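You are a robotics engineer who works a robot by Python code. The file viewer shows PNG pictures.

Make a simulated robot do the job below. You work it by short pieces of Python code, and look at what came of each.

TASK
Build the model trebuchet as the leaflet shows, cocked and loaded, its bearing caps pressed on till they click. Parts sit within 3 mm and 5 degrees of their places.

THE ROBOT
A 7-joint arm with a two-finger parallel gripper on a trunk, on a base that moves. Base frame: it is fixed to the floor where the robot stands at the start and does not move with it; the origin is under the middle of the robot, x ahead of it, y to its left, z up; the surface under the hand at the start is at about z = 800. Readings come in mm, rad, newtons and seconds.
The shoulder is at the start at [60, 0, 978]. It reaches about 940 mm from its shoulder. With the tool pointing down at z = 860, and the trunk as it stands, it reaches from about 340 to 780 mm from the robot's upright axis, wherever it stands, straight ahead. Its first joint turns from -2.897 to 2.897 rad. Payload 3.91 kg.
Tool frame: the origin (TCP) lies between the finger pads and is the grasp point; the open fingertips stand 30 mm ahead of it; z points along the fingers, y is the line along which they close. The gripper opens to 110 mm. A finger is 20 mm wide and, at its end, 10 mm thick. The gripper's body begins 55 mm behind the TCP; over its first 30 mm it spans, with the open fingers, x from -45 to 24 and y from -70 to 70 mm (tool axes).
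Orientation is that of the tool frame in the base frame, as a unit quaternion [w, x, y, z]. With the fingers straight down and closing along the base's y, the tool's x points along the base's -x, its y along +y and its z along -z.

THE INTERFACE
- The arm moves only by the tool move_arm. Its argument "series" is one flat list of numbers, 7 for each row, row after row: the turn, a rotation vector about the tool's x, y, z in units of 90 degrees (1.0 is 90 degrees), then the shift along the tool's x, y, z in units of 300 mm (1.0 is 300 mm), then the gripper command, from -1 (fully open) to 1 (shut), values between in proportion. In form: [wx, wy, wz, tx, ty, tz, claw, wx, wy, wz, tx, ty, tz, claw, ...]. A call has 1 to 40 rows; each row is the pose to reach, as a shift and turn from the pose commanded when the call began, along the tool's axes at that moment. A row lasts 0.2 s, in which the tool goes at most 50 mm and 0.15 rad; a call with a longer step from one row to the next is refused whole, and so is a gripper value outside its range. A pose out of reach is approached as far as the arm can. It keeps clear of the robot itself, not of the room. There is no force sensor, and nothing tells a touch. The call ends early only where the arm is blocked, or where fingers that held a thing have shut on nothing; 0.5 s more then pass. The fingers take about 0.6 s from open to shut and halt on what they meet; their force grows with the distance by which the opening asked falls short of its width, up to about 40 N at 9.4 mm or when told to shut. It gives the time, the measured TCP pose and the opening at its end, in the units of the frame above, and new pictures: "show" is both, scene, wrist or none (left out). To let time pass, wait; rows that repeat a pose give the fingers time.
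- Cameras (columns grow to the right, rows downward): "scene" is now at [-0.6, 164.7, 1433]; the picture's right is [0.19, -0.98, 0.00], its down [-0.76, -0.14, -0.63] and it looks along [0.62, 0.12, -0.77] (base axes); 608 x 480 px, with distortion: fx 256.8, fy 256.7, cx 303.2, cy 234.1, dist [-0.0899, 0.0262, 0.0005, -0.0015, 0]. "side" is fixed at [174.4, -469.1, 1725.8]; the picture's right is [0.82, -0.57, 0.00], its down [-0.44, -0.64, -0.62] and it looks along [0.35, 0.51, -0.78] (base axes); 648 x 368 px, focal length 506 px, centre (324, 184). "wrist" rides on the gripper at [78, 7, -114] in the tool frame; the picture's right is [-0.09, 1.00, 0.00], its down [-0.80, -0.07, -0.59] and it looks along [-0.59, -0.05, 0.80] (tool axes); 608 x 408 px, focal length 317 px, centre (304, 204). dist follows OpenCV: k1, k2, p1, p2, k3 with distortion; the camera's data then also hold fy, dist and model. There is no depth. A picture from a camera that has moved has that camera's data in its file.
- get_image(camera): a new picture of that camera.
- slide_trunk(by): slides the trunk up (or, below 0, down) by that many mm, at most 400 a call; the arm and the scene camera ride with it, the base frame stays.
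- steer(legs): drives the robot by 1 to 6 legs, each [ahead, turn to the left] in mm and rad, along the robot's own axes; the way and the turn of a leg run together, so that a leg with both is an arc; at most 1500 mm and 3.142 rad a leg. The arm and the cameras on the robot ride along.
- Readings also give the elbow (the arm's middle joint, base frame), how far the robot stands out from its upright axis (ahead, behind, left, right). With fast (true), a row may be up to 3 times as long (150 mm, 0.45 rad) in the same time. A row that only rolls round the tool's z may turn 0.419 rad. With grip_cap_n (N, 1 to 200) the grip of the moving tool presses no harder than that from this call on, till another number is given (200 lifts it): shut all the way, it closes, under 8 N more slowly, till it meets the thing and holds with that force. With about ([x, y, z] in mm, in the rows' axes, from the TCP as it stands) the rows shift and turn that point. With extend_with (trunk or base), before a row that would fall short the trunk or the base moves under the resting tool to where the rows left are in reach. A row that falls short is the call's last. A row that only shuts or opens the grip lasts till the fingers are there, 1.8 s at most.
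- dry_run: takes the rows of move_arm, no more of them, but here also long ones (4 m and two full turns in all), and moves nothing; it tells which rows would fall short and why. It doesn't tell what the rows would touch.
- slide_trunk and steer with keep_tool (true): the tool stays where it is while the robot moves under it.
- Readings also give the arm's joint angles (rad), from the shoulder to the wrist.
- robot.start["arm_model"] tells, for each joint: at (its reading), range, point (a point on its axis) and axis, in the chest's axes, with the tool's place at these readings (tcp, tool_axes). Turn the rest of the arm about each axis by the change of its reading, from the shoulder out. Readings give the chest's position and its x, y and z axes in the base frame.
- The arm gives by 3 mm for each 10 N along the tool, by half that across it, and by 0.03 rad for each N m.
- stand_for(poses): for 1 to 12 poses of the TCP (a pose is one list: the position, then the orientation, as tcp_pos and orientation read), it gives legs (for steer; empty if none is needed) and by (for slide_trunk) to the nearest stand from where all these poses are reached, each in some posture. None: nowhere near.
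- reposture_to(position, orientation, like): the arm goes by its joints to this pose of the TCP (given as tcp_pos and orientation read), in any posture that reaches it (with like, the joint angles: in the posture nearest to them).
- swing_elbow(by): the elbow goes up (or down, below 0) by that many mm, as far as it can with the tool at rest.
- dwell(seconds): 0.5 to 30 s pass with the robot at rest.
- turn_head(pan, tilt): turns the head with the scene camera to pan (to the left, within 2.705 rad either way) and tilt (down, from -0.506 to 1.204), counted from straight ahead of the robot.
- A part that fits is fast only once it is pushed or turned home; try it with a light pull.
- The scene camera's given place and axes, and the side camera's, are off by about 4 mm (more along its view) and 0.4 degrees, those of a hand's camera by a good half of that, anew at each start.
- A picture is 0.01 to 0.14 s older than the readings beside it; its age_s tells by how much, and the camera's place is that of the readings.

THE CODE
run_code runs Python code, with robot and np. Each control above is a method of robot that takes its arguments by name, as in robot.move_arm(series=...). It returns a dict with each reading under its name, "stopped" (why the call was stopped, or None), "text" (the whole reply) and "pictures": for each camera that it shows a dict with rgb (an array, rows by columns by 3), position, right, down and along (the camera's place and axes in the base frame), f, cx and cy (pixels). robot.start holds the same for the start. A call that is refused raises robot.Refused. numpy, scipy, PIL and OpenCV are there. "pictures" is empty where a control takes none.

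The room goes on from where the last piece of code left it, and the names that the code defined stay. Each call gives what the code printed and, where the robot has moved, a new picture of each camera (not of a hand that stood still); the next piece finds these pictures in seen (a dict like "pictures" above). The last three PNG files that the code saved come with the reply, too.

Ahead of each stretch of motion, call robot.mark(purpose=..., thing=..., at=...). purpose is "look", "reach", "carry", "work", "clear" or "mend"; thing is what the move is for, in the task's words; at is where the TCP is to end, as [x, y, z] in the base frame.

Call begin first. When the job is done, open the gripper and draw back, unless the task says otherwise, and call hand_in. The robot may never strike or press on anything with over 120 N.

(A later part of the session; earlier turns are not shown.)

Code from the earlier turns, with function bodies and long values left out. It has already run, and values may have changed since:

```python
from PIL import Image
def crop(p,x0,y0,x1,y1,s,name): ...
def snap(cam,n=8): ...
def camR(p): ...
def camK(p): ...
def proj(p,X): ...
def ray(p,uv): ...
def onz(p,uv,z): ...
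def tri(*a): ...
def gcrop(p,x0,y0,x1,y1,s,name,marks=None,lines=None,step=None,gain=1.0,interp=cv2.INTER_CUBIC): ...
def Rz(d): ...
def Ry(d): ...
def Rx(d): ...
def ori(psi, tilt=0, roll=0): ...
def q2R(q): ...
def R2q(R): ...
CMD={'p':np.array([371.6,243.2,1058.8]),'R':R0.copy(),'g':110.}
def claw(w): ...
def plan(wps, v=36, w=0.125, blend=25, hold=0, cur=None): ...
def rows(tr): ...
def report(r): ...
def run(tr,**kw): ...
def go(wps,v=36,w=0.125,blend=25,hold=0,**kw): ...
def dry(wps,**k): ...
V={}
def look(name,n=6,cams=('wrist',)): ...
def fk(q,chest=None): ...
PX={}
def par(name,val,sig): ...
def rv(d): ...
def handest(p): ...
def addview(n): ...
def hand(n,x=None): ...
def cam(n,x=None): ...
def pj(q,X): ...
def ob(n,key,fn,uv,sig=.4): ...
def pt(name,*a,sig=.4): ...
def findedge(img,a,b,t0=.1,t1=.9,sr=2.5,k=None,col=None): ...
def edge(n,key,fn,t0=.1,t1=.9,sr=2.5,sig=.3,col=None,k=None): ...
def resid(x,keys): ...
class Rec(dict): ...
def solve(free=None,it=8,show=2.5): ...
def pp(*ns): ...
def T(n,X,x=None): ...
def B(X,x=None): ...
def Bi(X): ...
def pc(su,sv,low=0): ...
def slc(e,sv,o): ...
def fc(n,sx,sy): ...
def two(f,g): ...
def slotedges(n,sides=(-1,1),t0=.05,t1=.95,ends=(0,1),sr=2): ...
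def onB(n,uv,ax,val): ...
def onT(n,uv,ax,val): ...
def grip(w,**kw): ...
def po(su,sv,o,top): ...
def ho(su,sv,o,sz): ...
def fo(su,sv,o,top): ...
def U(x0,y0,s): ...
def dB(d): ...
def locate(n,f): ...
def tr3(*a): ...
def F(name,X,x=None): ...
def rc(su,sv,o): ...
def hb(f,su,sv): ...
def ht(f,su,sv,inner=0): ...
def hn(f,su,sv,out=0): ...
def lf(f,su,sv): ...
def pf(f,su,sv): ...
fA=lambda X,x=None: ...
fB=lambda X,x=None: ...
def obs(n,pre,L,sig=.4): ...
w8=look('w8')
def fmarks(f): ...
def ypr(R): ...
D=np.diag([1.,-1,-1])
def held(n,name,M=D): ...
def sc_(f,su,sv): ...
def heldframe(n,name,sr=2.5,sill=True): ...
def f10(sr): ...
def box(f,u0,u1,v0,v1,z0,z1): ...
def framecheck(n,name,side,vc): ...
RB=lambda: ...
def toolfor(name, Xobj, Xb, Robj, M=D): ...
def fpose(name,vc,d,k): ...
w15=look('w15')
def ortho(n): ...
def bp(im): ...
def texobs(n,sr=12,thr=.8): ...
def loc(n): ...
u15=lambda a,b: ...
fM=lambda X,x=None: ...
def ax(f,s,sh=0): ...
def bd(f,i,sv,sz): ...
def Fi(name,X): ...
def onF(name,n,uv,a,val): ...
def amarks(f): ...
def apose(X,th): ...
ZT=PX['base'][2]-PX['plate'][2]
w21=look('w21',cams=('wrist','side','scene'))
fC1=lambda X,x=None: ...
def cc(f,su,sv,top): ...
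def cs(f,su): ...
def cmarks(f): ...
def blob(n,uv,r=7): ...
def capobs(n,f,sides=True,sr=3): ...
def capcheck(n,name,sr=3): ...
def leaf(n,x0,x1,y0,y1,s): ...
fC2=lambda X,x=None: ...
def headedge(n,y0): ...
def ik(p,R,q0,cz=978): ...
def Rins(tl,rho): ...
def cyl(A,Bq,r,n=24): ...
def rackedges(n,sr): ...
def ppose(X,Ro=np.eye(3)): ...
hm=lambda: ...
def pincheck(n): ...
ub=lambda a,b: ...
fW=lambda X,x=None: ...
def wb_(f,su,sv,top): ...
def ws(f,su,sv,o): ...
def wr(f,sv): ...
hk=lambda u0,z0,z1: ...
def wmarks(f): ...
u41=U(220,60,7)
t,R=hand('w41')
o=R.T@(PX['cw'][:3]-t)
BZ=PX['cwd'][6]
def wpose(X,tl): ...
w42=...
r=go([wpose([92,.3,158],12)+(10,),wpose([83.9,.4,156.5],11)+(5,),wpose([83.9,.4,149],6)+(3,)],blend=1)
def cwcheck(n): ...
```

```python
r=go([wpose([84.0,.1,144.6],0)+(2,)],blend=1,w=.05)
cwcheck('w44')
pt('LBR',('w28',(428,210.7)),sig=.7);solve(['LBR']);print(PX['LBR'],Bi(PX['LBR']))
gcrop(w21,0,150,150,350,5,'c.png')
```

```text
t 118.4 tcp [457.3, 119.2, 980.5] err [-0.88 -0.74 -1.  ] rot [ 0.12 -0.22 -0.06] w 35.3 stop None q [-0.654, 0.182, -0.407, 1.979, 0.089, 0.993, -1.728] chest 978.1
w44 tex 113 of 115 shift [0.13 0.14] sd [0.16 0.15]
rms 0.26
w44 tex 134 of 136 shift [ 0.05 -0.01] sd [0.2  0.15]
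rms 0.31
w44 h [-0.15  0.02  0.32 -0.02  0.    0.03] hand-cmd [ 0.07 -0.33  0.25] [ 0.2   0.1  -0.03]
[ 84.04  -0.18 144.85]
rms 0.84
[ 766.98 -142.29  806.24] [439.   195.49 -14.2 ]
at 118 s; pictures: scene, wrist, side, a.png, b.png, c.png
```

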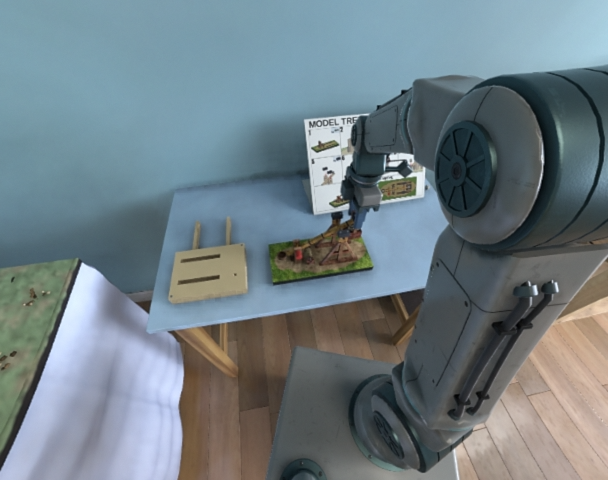

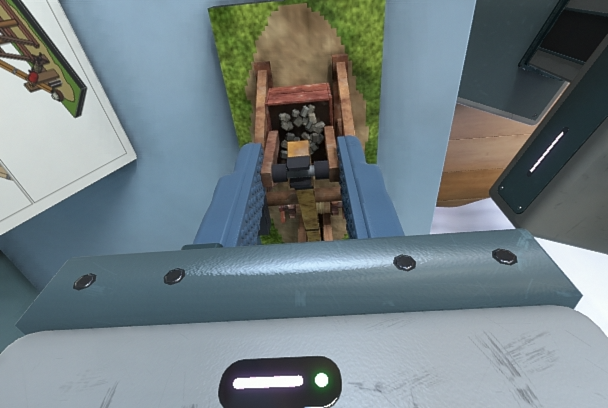

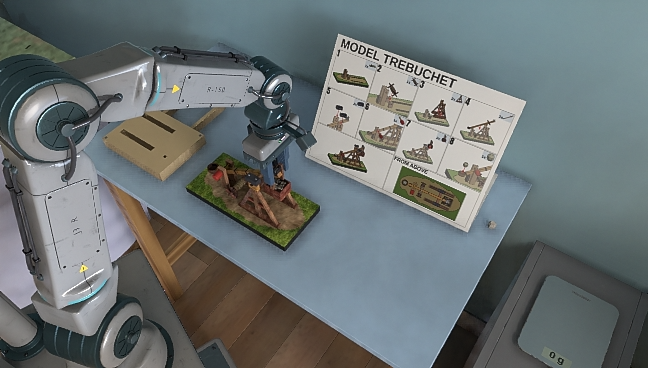

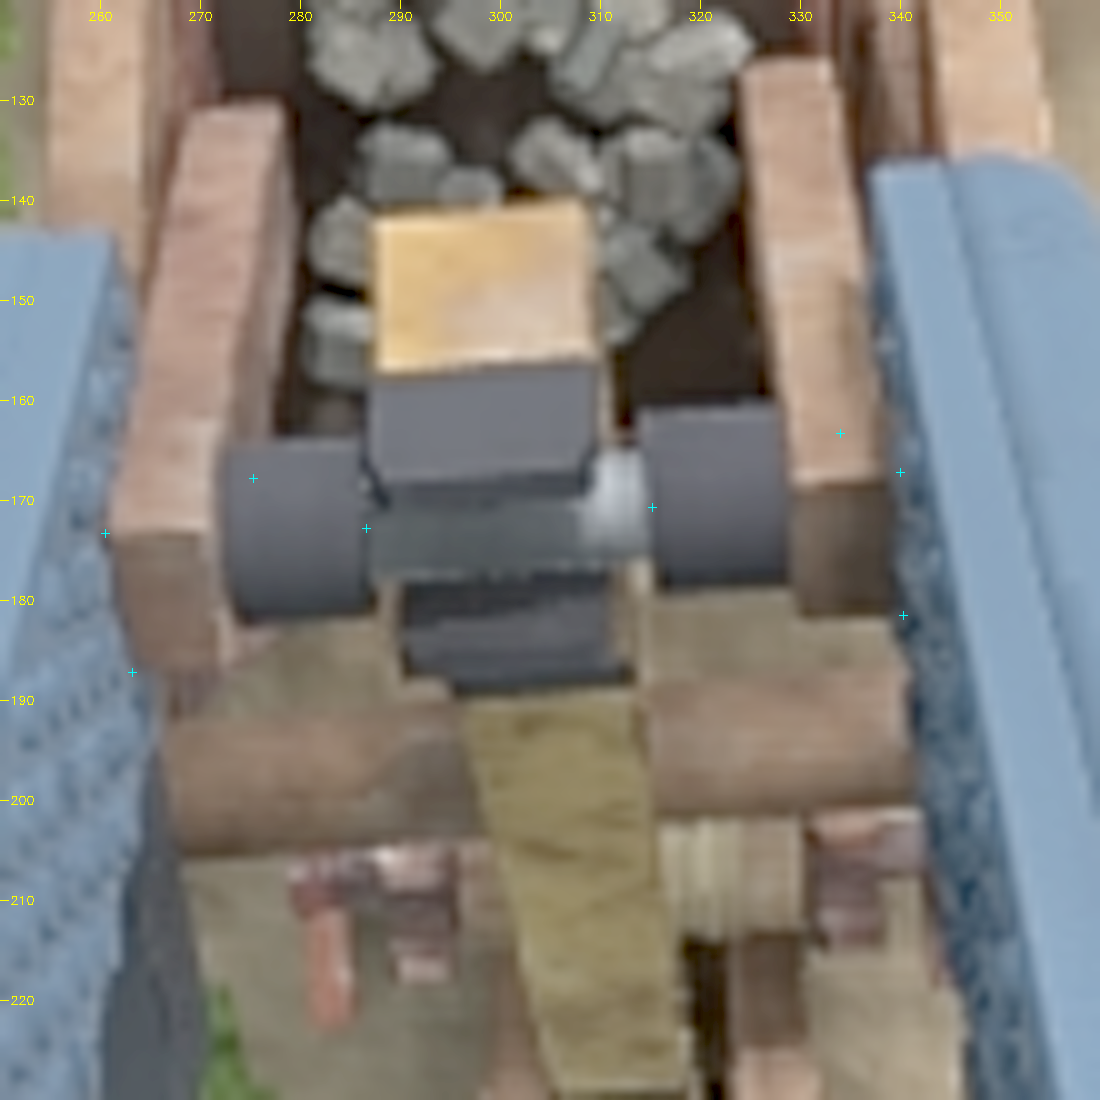

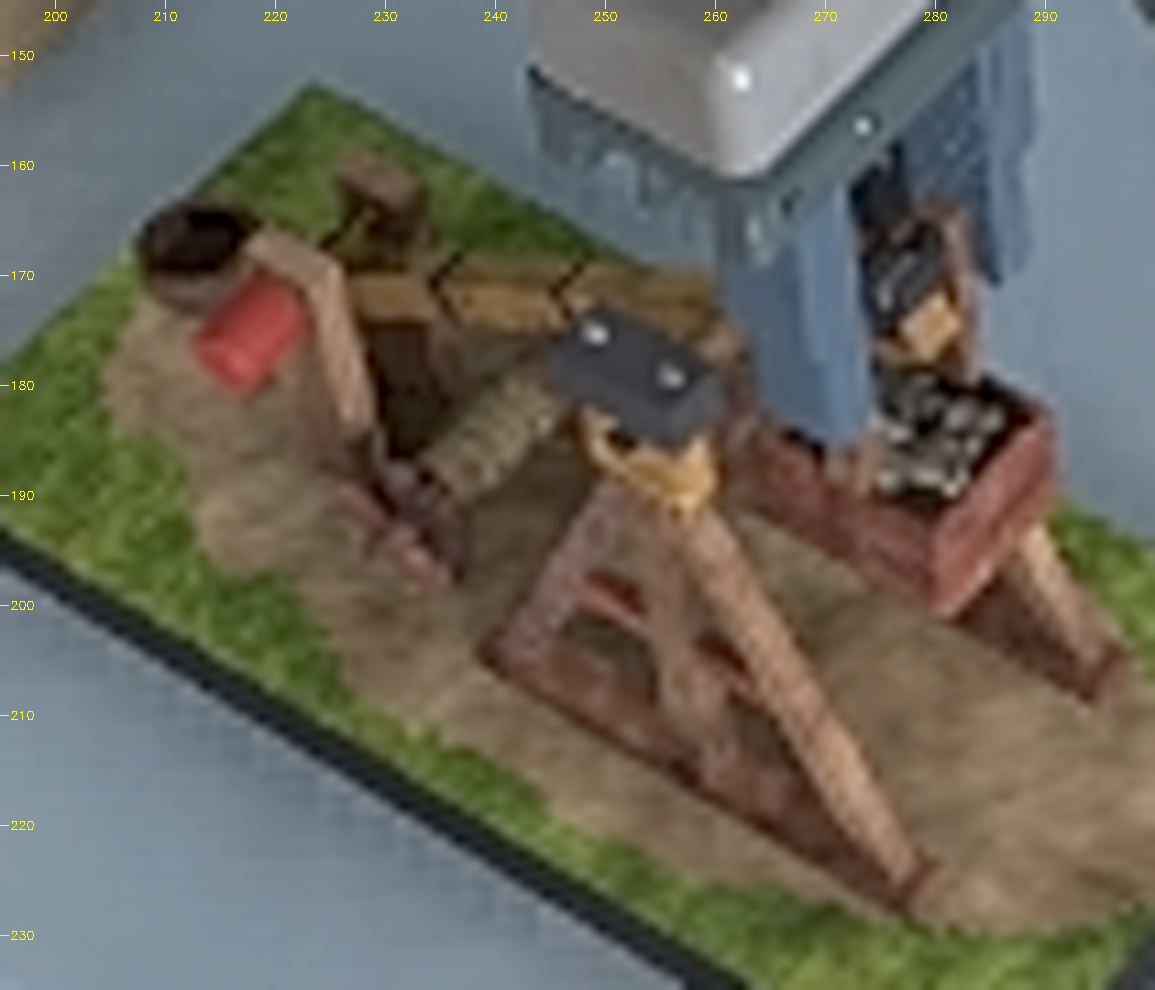

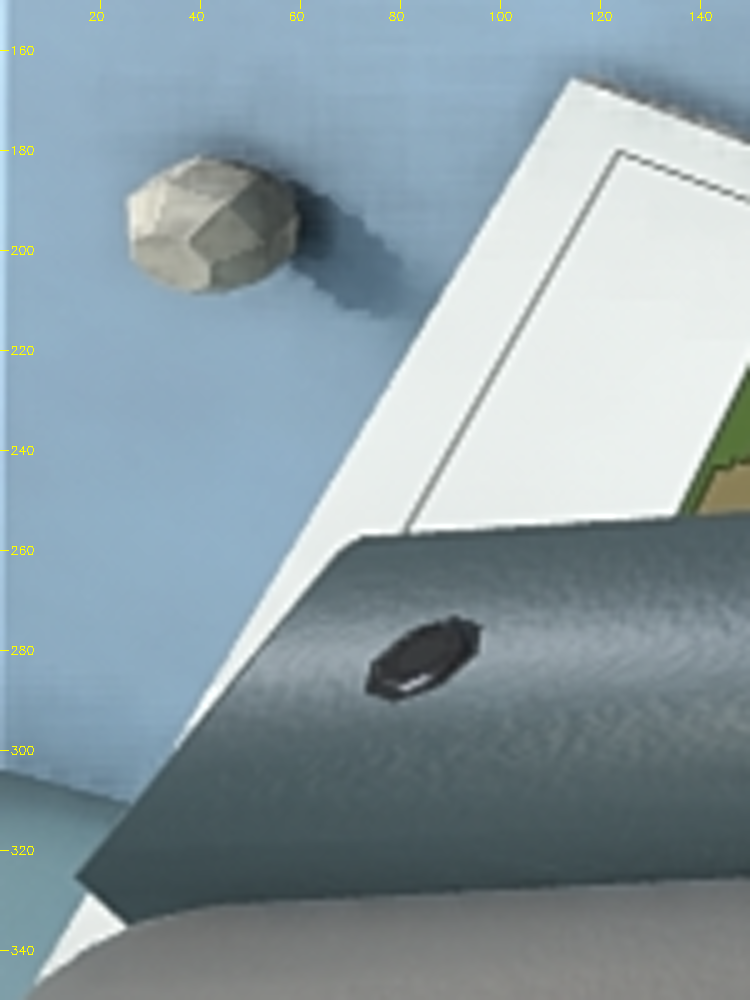

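```python
ST=np.array([820.5,-160.3,ZT+7.7])
ex=PX['LBR']-PX['LBL'];LW=np.linalg.norm(ex);ex/=LW;ey=PX['LTL']-PX['LBL'];ey-=ex*(ey@ex);LH=np.linalg.norm(ey);ey/=LH;en=np.cross(ex,ey)
def grid(x0,x1,y0,y1,z0,z1): return np.stack(np.meshgrid(np.linspace(x0,x1,8),np.linspace(y0,y1,14),np.linspace(z0,z1,10)),-1).reshape(-1,3)
def handpts(w): return {'fing':np.r_[grid(-10,10,-w/2-11,w/2+11,0,30),grid(-10,10,-w/2-16,w/2+16,-55,0)],'body':grid(-45,24,-72,72,-85,-55),'back':np.r_[grid(-55,35,-75,75,-140,-85),grid(-65,65,-65,65,-270,-140)]}
def leafclear(p,R,w):
    out={}
    for k,X in handpts(w).items():
        d=p+X@R.T-PX['LBL'];a,b,c=d@ex,d@ey,d@en;out[k]=round(float(np.sqrt((a-np.clip(a,0,LW))**2+(b-np.clip(b,0,LH))**2+np.maximum(c,0)**2).min()),1)
    return out
print(en,LW,LH)
for ps,tl,ro in((25,35,0),(35,35,0),(35,40,0),(45,35,0),(25,35,8),(35,32,5)):
    Rs=ori(ps,tl,ro);g=ST-Rs@[3.5,0,26.5];wr_=g-205*Rs[:,2]
    print(ps,tl,ro,leafclear(g,Rs,28),leafclear(g-45*Rs[:,2],Rs,30),'wrist dist',np.linalg.norm(wr_-[60,0,978]).round())
    dry([(CMD['p']+[0,0,40],None,48),(B([250,40,190]),ori(65,15),36),(g-60*Rs[:,2],Rs,30),(g,Rs,28)])
```

```text
[-0.8  -0.34  0.5 ] 420.06653945419345 302.1710629511593
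25 35 0 {'fing': 8.1, 'body': 19.7, 'back': 42.7} {'fing': 12.4, 'body': 60.5, 'back': 83.5} wrist dist 678.0
20 every row is in reach
35 35 0 {'fing': 9.4, 'body': 25.5, 'back': 48.3} {'fing': 15.2, 'body': 66.1, 'back': 88.7} wrist dist 695.0
20 every row is in reach
35 40 0 {'fing': 9.9, 'body': 32.1, 'back': 56.9} {'fing': 16.3, 'body': 74.2, 'back': 98.8} wrist dist 686.0
20 every row is in reach
45 35 0 {'fing': 9.8, 'body': 31.1, 'back': 52.9} {'fing': 19.1, 'body': 70.8, 'back': 93.1} wrist dist 715.0
20 every row is in reach
25 35 8 {'fing': 12.1, 'body': 25.3, 'back': 48.3} {'fing': 18.5, 'body': 65.9, 'back': 88.9} wrist dist 702.0
20 every row is in reach
35 32 5 {'fing': 10.7, 'body': 24.1, 'back': 45.5} {'fing': 18.6, 'body': 63.5, 'back': 84.9} wrist dist 718.0
20 every row is in reach
at 118 s; pictures: scene, wrist, side
```

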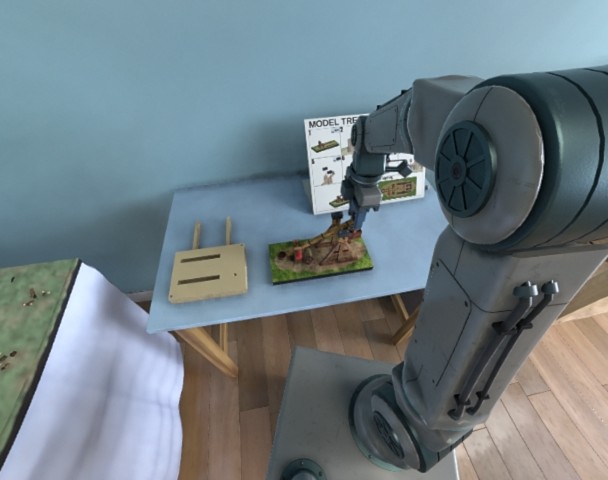

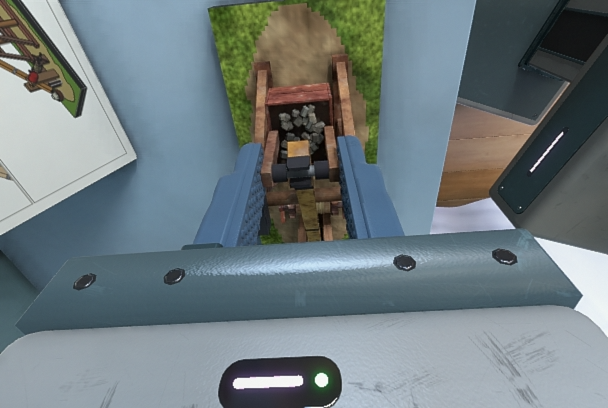

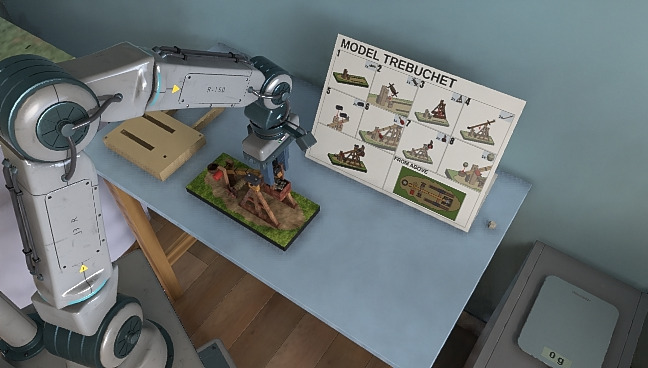

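```python
Rs=ori(35,35);SO=np.array([3.5,0,26.5]);g=ST-Rs@SO;p=CMD['p'].copy()
robot.mark(purpose='clear',thing='counterweight',at=list(p+[0,0,40]))
r=grip(48)
wp=[(p+[0,0,28],None,48,16),(p+dB([25,0,55]),ori(102,3),46),(B([330,75,175]),ori(55,25),34),(g-105*Rs[:,2],Rs,30),(g-50*Rs[:,2],Rs,30,22)]
print([min(leafclear(*x).values()) for x in plan(wp,blend=18)])
robot.mark(purpose='reach',thing='stone',at=list(g))
r=go(wp,blend=18)
w45=look('w45',cams=('wrist','side','scene'));addview('w45')
gcrop(cam('w45'),250,90,370,200,9,'a.png',marks=[ST,PX['LBR']],gain=1.2)
gcrop(V['w45_scene'],260,195,385,290,10,'b.png',gain=1.3)
```

```text
t 119.0 tcp [457.3, 119.7, 980.4] err [-0.88 -0.24 -1.1 ] rot [ 0.09 -0.07 -0.06] w 48.1 stop None q [-0.654, 0.183, -0.407, 1.979, 0.087, 0.995, -1.726] chest 978.1
[200.6, 207.6, 216.9, 223.3, 214.6, 204.3, 194.2, 184.2, 174.4, 164.8, 154.1, 136.5, 117.1, 97.8, 81.3, 69.1, 53.5, 35.1, 20.5, 16.8]
t 123.5 tcp [788.2, -183.1, 874.6] err [ 1.29  0.72 -0.12] rot [-0.15  0.06 -0.13] w 30.9 stop None q [0.161, 1.058, -0.497, 0.967, 1.115, 1.066, -1.485] chest 976.3
at 124 s; pictures: scene, wrist, side, a.png, b.png
```

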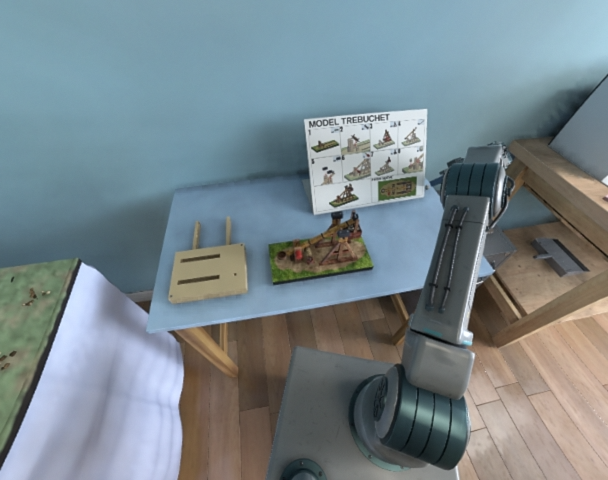

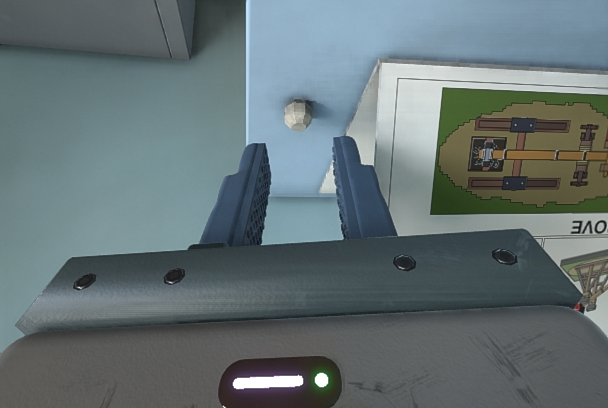

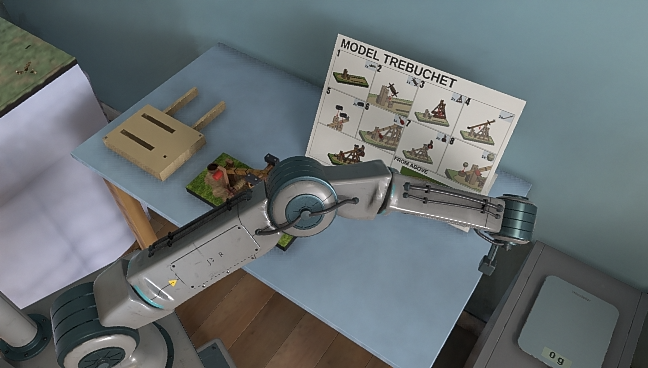

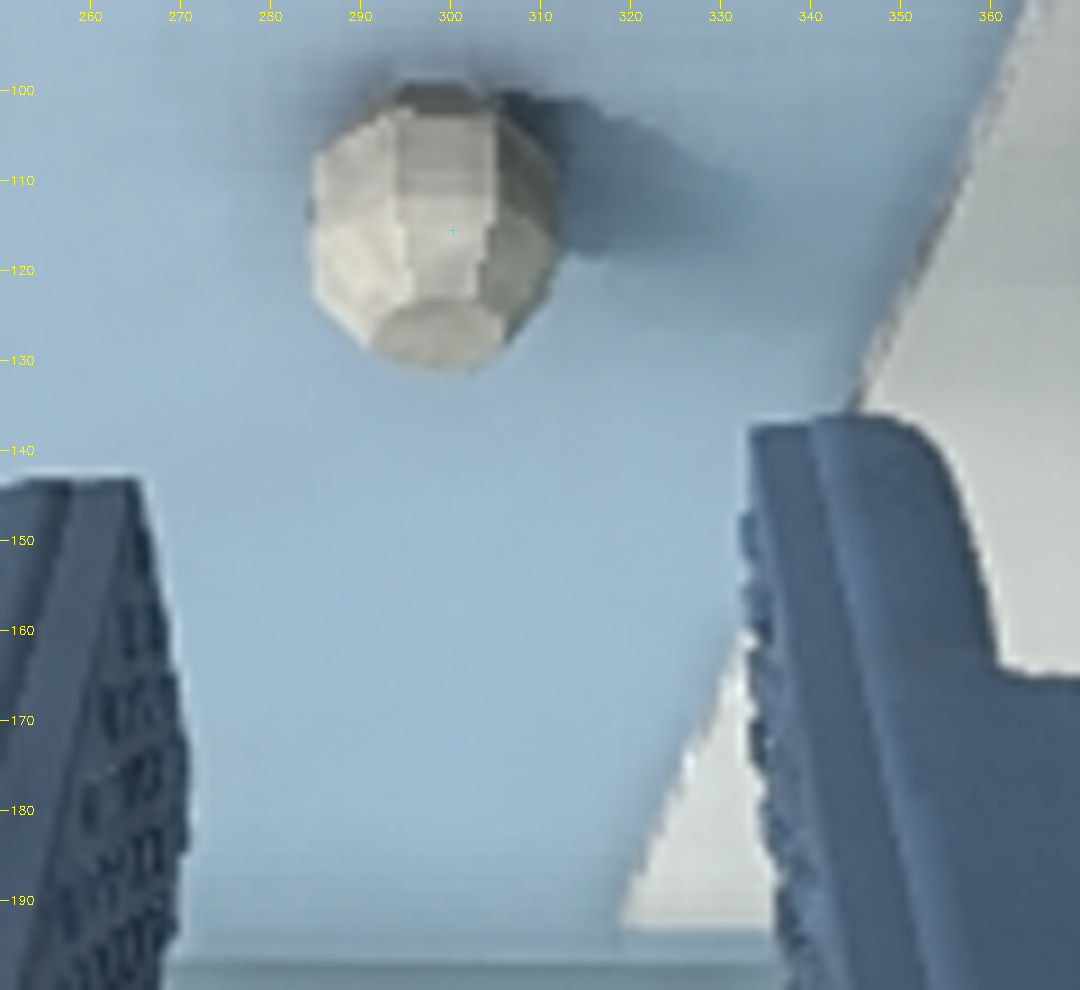

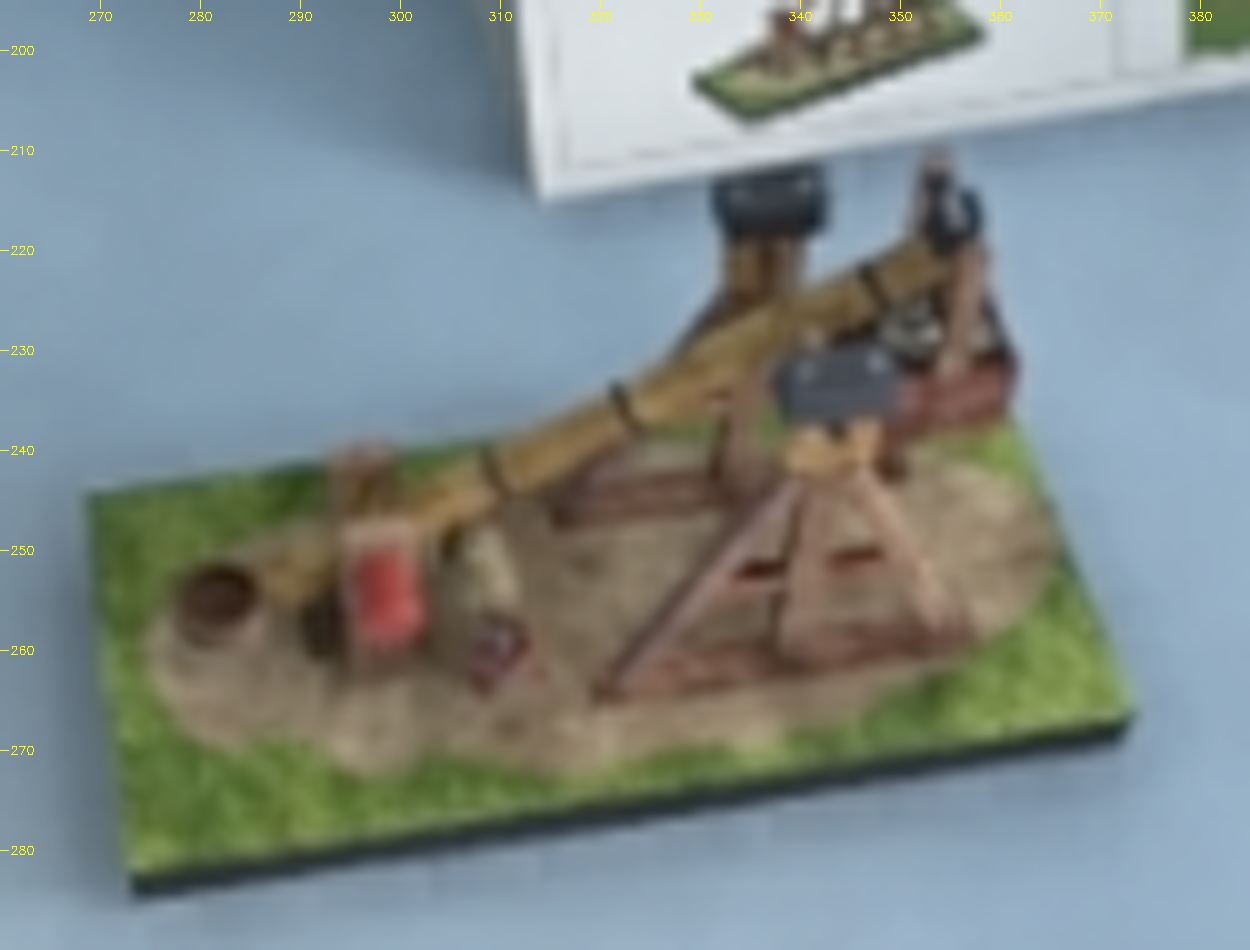

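```python
u45=U(250,90,9)
X,e=tr3(('w45',u45(435,228)),('w21',(42.7,195)));print(X,e);ST=onz(cam('w45'),u45(435,228),ZT+7.8);print(ST)
def ring(c,r,z,n=8,ph=0): a=np.radians(ph)+np.linspace(0,2*np.pi,n+1);return np.array(c)+np.c_[r*np.cos(a),r*np.sin(a),z+0*a]
a=gcrop(cam('w45'),275,90,325,140,16,None,lines=[ring(ST,4.8,7.8,8,57),ring(ST,8.5,3,8,57),ring(ST,8.5,-3,8,57)])
X,e=tr3(('w37',(381,202.5)),('w40',(394.5,176)));print('cup',Bi(X),e)
cc_=onB('w40',(394.5,176),1,0);print(cc_)
b=gcrop(cam('w40'),372,143,422,193,16,None,gain=1.8,lines=[ring(B(cc_),11.5,0,24),ring(B(cc_),9,0,24)]);Image.fromarray(np.hstack([a,b])).save('a.png')
Image.fromarray(leaf('w45',265,400,5,90,10)).save('b.png')
a=gcrop(w8,158,168,203,213,16,None,gain=2.2);b=gcrop(w15,85,173,130,218,16,None,gain=2.2);Image.fromarray(np.hstack([a,b])).save('c.png')
```

```text
[ 822.54 -160.45  808.63] [array([ 0. , -0.1]), array([-0.1,  0.1])]
[ 820.73 -161.58  810.15]
cup [-107.55    0.14   27.13] [array([-0.3, -0.1]), array([0.3, 0.2])]
[-107.35    0.     27.19]
at 124 s; pictures: a.png, b.png, c.png
```

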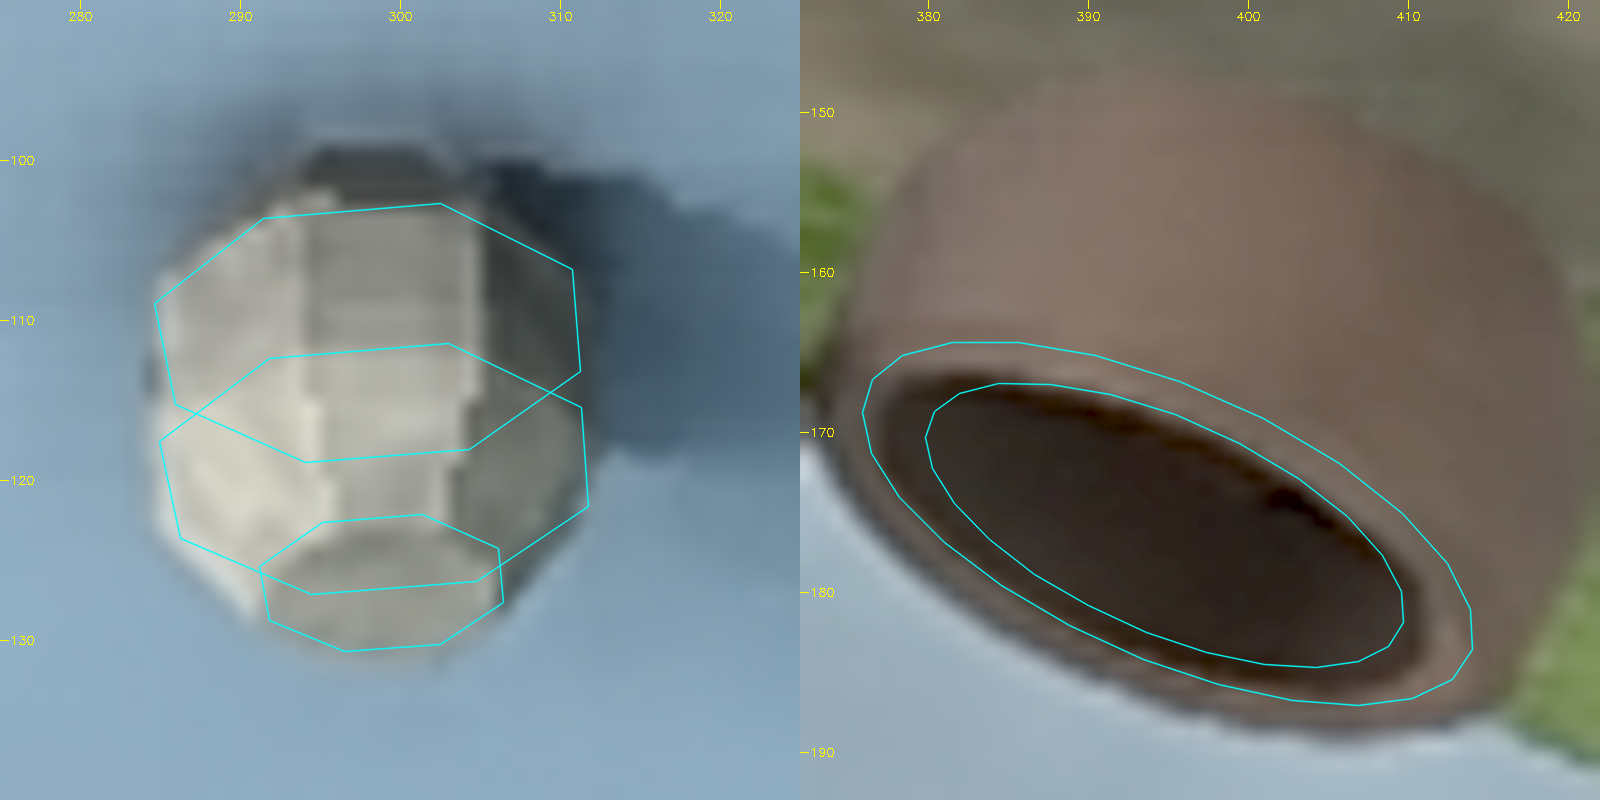

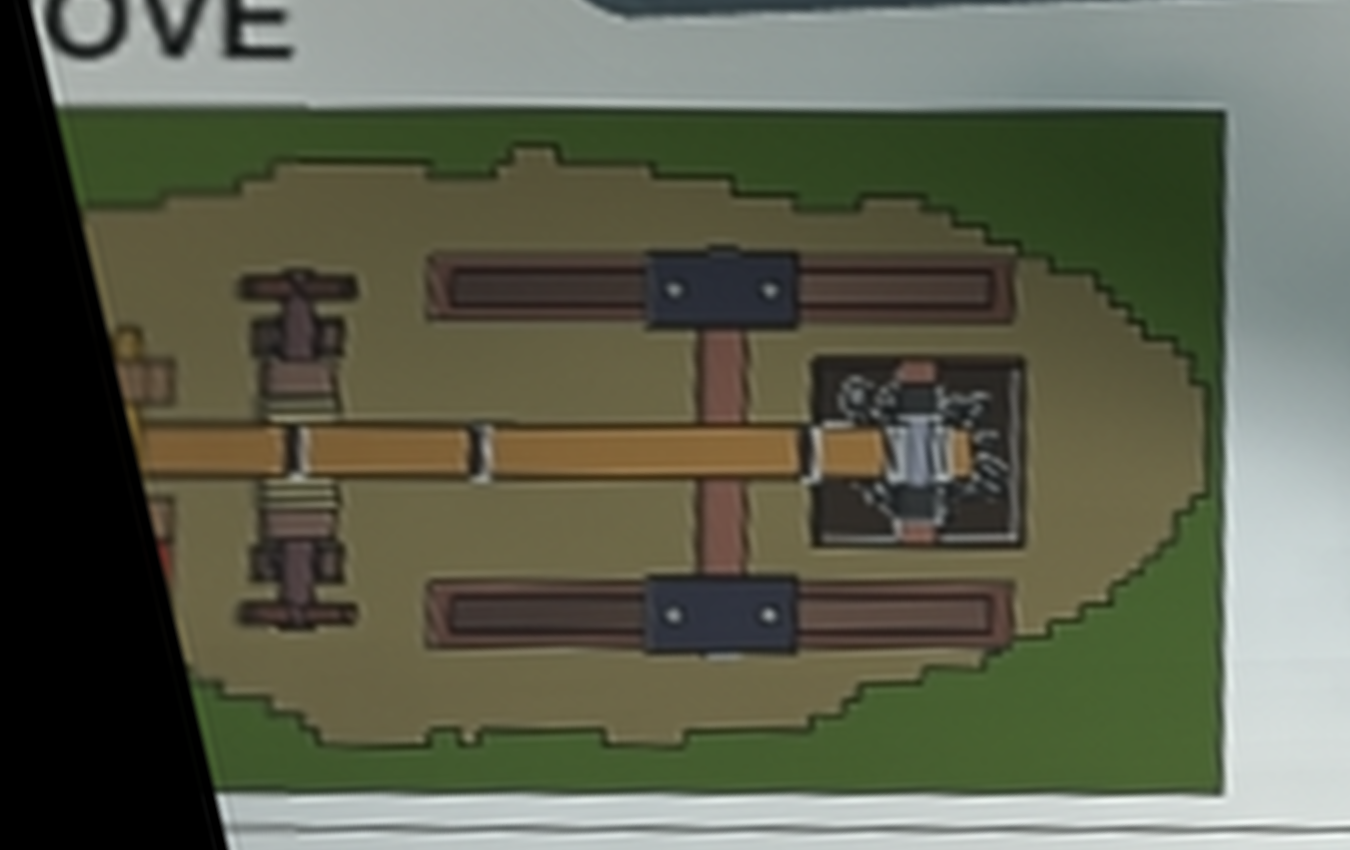

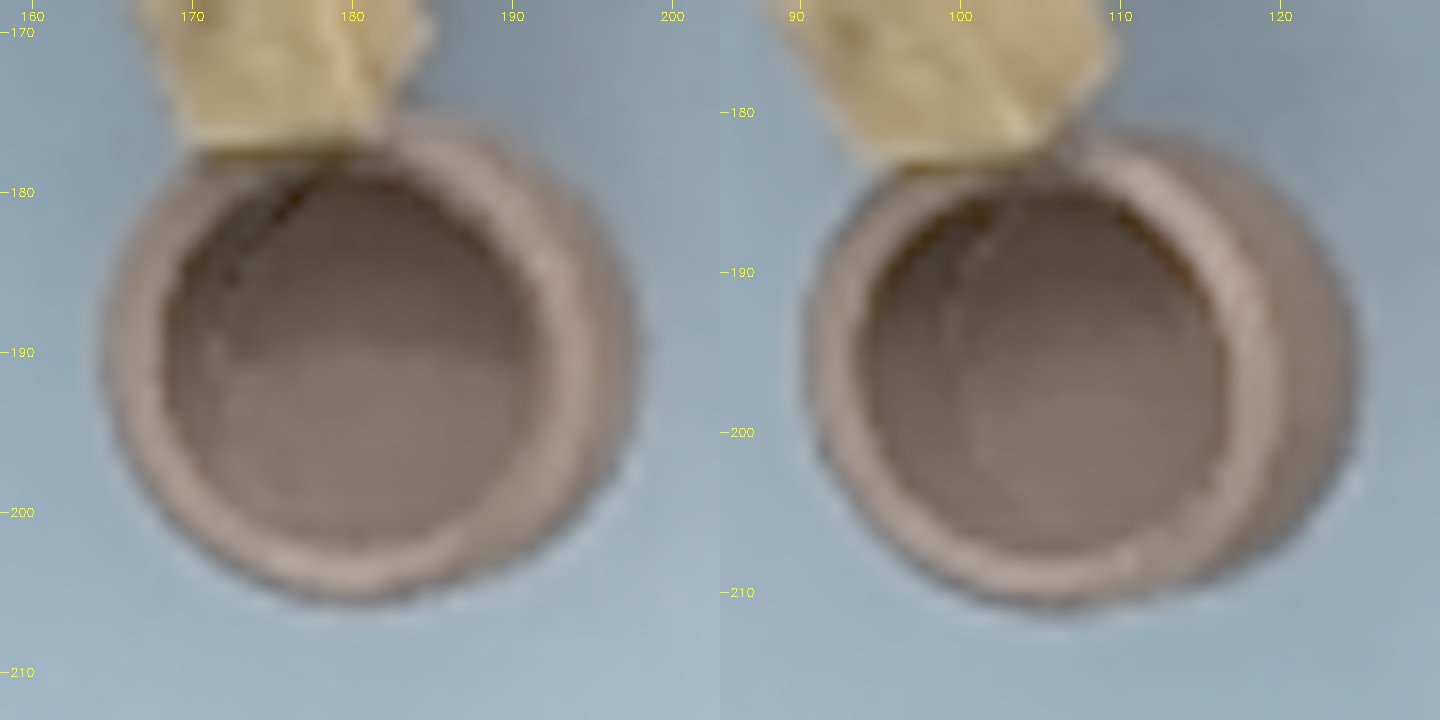

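```python
par('stone',[821.3,-161.2,ZT+8],np.array([5,5,.7]));pt('stone',('w45',u45(435,228)),sig=.3);pt('stone',('w21',(42.7,195)),sig=.5);solve(['stone','h_w45']);ST=PX['stone'];pp('stone')
Rs=ori(32,35);SO=np.array([6.5,0,26.5]);g=ST-Rs@SO;print(leafclear(g,Rs,27))
r=go([(g-14*Rs[:,2],Rs,27,16),(g,Rs,26,7)],blend=4)
w46=look('w46');addview('w46');t,R=hand('w46');print(R.T@(ST-t))
gcrop(cam('w46'),255,115,345,195,12,'a.png',lines=[ring(ST,4.8,8,8,49),ring(ST,8.5,3,8,49),ring(ST,8.5,-3,8,49)])
```

```text
rms 0.46
stone [ 821.65 -160.55  809.41] +- [0.64 0.26 0.47]
{'fing': 9.7, 'body': 21.4, 'back': 44.4}
t 125.3 tcp [813.9, -165.4, 834.7] err [ 0.62  0.39 -0.14] rot [-0.    0.16 -0.12] w 25.0 stop None q [0.143, 1.155, -0.483, 0.876, 1.124, 0.997, -1.4] chest 976.3
[ 7.61  0.23 25.86]
at 125 s; pictures: scene, wrist, side, a.png
```

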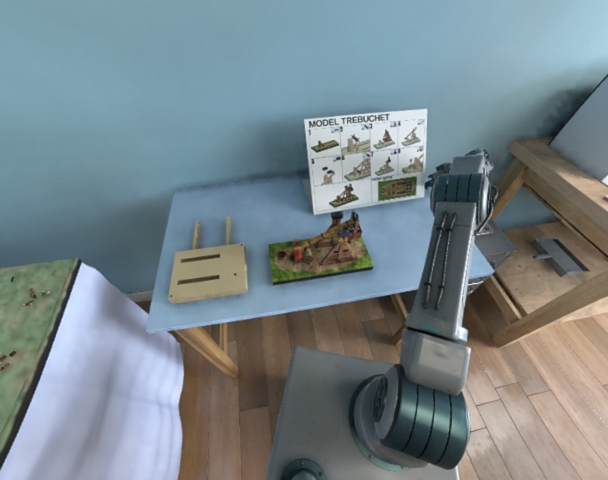

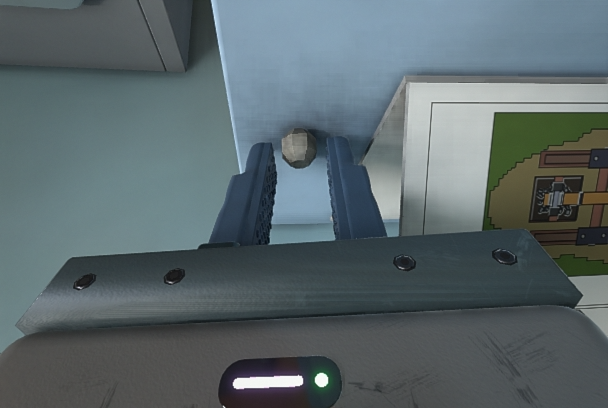

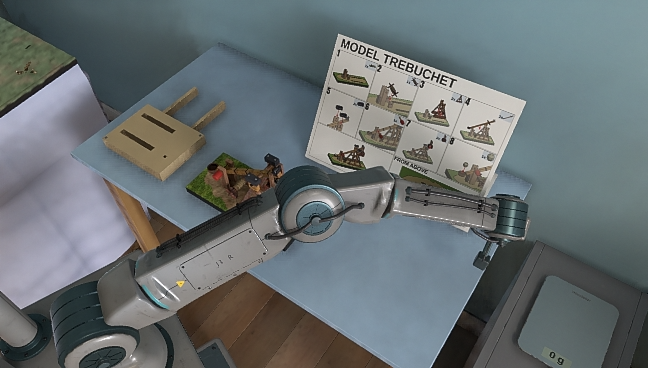

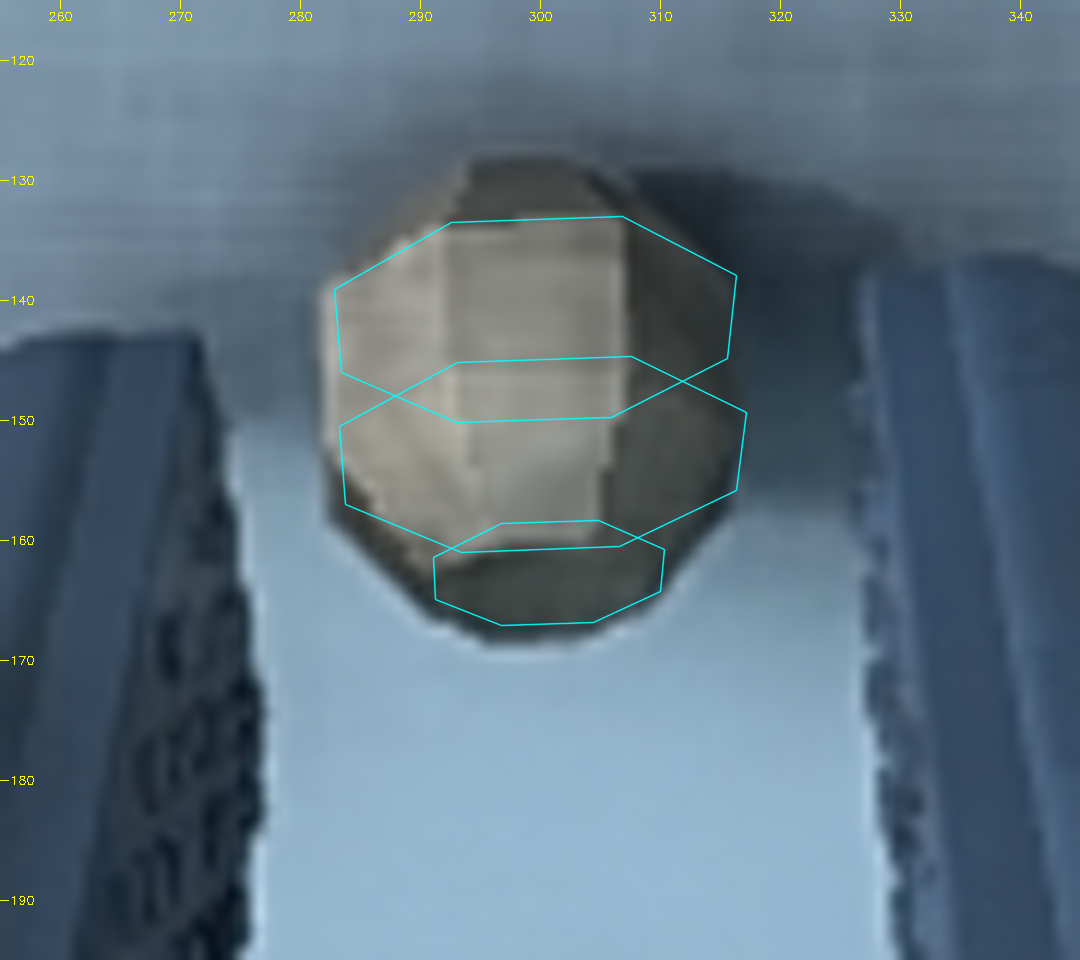

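```python
r=grip(0,grip_cap_n=12)
look('w47');addview('w47')
SO=np.array([7.3,0,25.7]);Rd=ori(PX['base'][3],35);h=B([-108.5,0,52])-Rd@SO;p=CMD['p'].copy()
wp=[(p-12*Rs[:,2]+[0,0,4],Rs,0,10),(p-80*Rs[:,2]+[0,0,8],Rs,0,28),(B([250,70,215]),ori(5,35),0),(B([-10,10,225]),ori(-42,35),0),(h+dB([-12,0,65]),Rd,0),(h,Rd,0,16)]
print([min(leafclear(a,b,16).values()) for a,b,_ in plan(wp,blend=22)][:10]);print(np.array([Bi(a+b@SO) for a,b,_ in plan(wp,blend=22)]).round().tolist());dry(wp)
if 13<r['gripper_width']<18:
    robot.mark(purpose='carry',thing='stone',at=list(h-[0,0,17]))
    r=go(wp,blend=22)
    w48=look('w48',cams=('wrist','side','scene'));addview('w48');loc('w48')
    gcrop(cam('w48'),230,80,380,250,7,'a.png',lines=[ring(B([-108.5,0,29.5]),10,0,24)],marks=[T('w48',SO)],gain=1.4)
```

```text
t 126.3 tcp [814.2, -165.3, 834.4] err [ 0.92  0.49 -0.44] rot [-0.    0.16 -0.12] w 16.3 stop None q [0.143, 1.157, -0.483, 0.874, 1.124, 0.997, -1.4] chest 976.3
[15.4, 16.3, 20.5, 27.7, 40.6, 55.3, 73.7, 92.4, 110.6, 128.9]
[[476.0, 237.0, -7.0], [477.0, 232.0, 3.0], [480.0, 219.0, 23.0], [483.0, 204.0, 46.0], [474.0, 190.0, 67.0], [447.0, 176.0, 83.0], [419.0, 161.0, 99.0], [390.0, 147.0, 114.0], [361.0, 133.0, 130.0], [333.0, 119.0, 146.0], [304.0, 104.0, 161.0], [276.0, 90.0, 177.0], [245.0, 77.0, 189.0], [212.0, 68.0, 191.0], [177.0, 60.0, 193.0], [143.0, 51.0, 194.0], [109.0, 43.0, 195.0], [75.0, 34.0, 197.0], [40.0, 25.0, 198.0], [6.0, 16.0, 198.0], [-25.0, 11.0, 184.0], [-54.0, 8.0, 163.0], [-83.0, 4.0, 143.0], [-111.0, 1.0, 123.0], [-118.0, 0.0, 105.0], [-115.0, 0.0, 90.0], [-113.0, 0.0, 74.0], [-110.0, 0.0, 59.0], [-109.0, 0.0, 52.0]]
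29 every row is in reach
t 132.5 tcp [386.2, 308.6, 896.0] err [-0.23  0.54 -1.68] rot [-0.05 -0.25  0.35] w 16.3 stop None q [-1.744, 0.887, -1.138, 1.803, 0.229, 1.124, 1.784] chest 976.6
w48 tex 199 of 199 shift [-0.46  0.07] sd [0.2  0.25]
rms 0.19
w48 tex 222 of 223 shift [-0.02  0.  ] sd [0.18 0.12]
rms 0.17
w48 h [ 0.05  0.21  0.59  0.02  0.05 -0.  ] hand-cmd [-0.69 -0.12 -0.97] [ 0.1  -0.11  0.27]
at 133 s; pictures: scene, wrist, side, a.png
```

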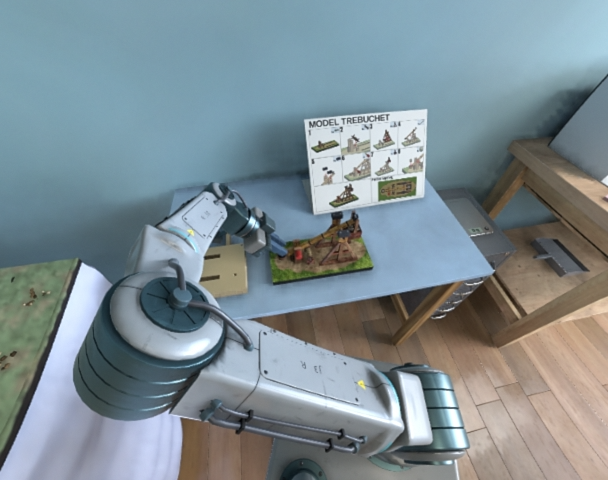

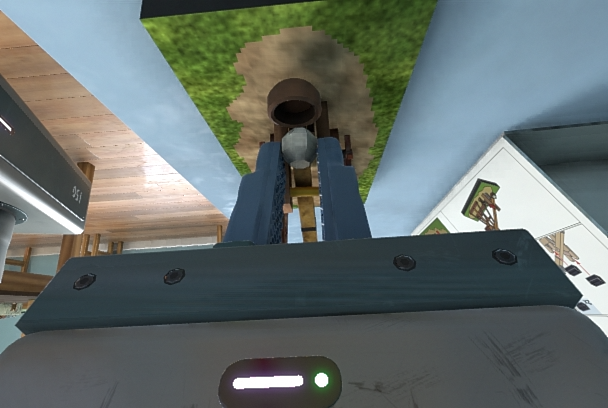

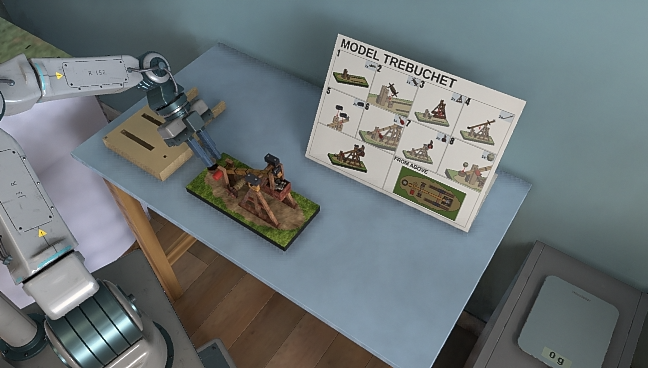

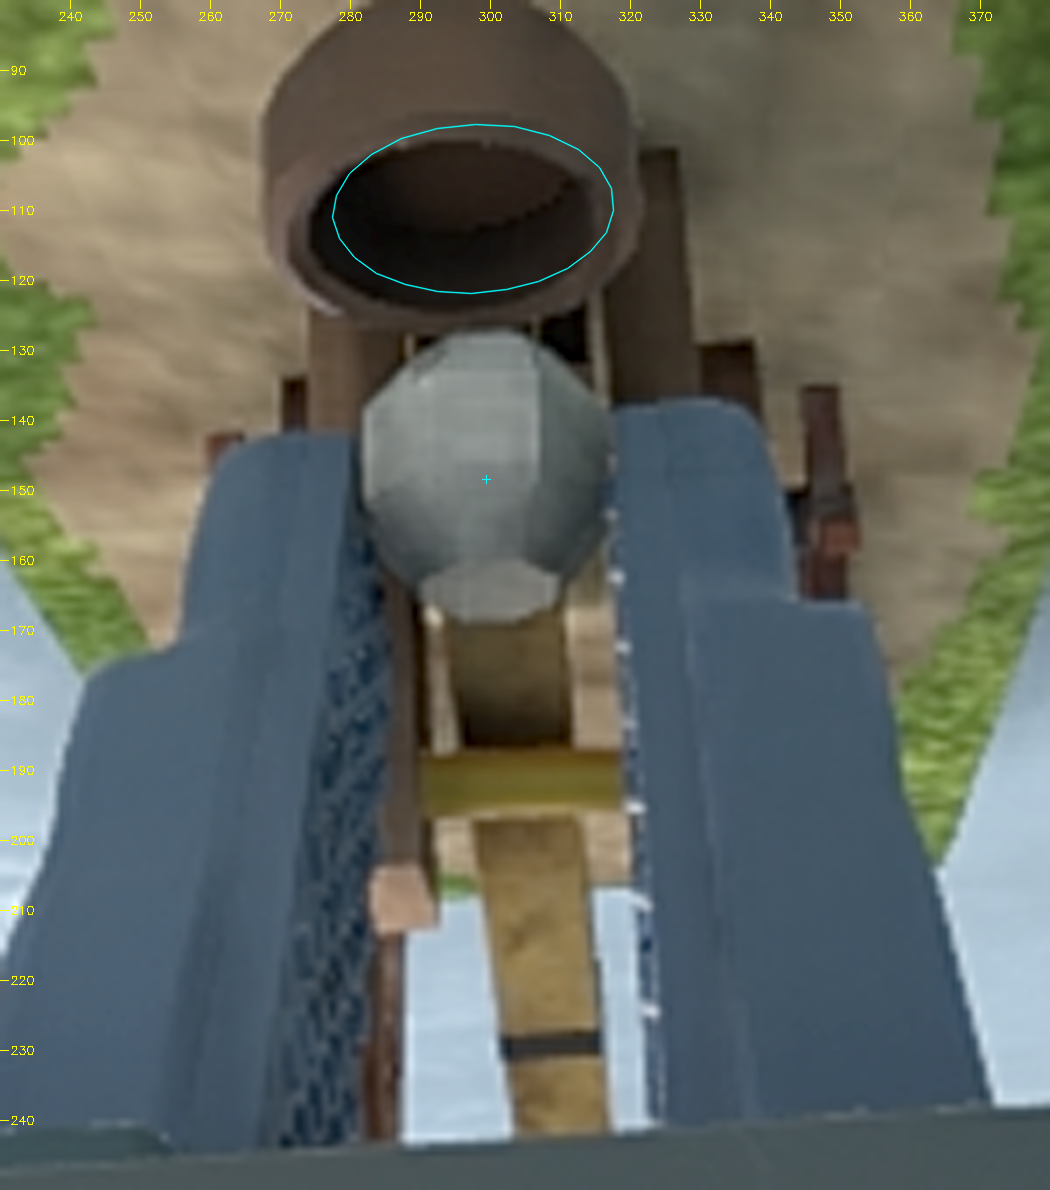

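```python
for z in(30,30.5,31,31.5): X=onB('w48',(294.4,111.9),2,z);print(X,np.hypot(X[0]-47.3,X[2]-112.6))
CUP=onB('w48',(294.4,111.9),2,30.8)
g=B([CUP[0]+.3,CUP[1]+.2,CUP[2]+5.4])-Rd@SO
r=go([(g+[0,0,6],Rd,0,7),(g,Rd,0,3.5)],blend=2)
w49=look('w49');addview('w49');loc('w49');print(Bi(T('w49',SO)),CUP)
gcrop(cam('w49'),250,95,350,205,10,'a.png',lines=[ring(B(CUP),10,0,24)],gain=1.6)
```

```text
[-108.26   -1.65   30.  ] 176.13216187454708
[-108.98   -1.6    30.5 ] 176.53485247993228
[-109.7    -1.55   31.  ] 176.9409651021011
[-110.42   -1.5    31.5 ] 177.35047623295569
t 133.8 tcp [384.3, 308.3, 881.9] err [-0.63  0.15  0.02] rot [-0.05 -0.25  0.35] w 16.3 stop None q [-1.737, 0.906, -1.117, 1.815, 0.244, 1.098, 1.791] chest 976.6
w49 tex 191 of 191 shift [-0.2  0. ] sd [0.16 0.2 ]
rms 0.24
w49 tex 216 of 216 shift [-0.02 -0.  ] sd [0.17 0.11]
rms 0.16
w49 h [0.01 0.19 0.34 0.05 0.02 0.  ] hand-cmd [-0.62 -0.2   0.07] [ 0.11 -0.13  0.26]
[-109.68   -1.48   36.29] [-109.41   -1.57   30.8 ]
at 134 s; pictures: scene, wrist, side, a.png
```

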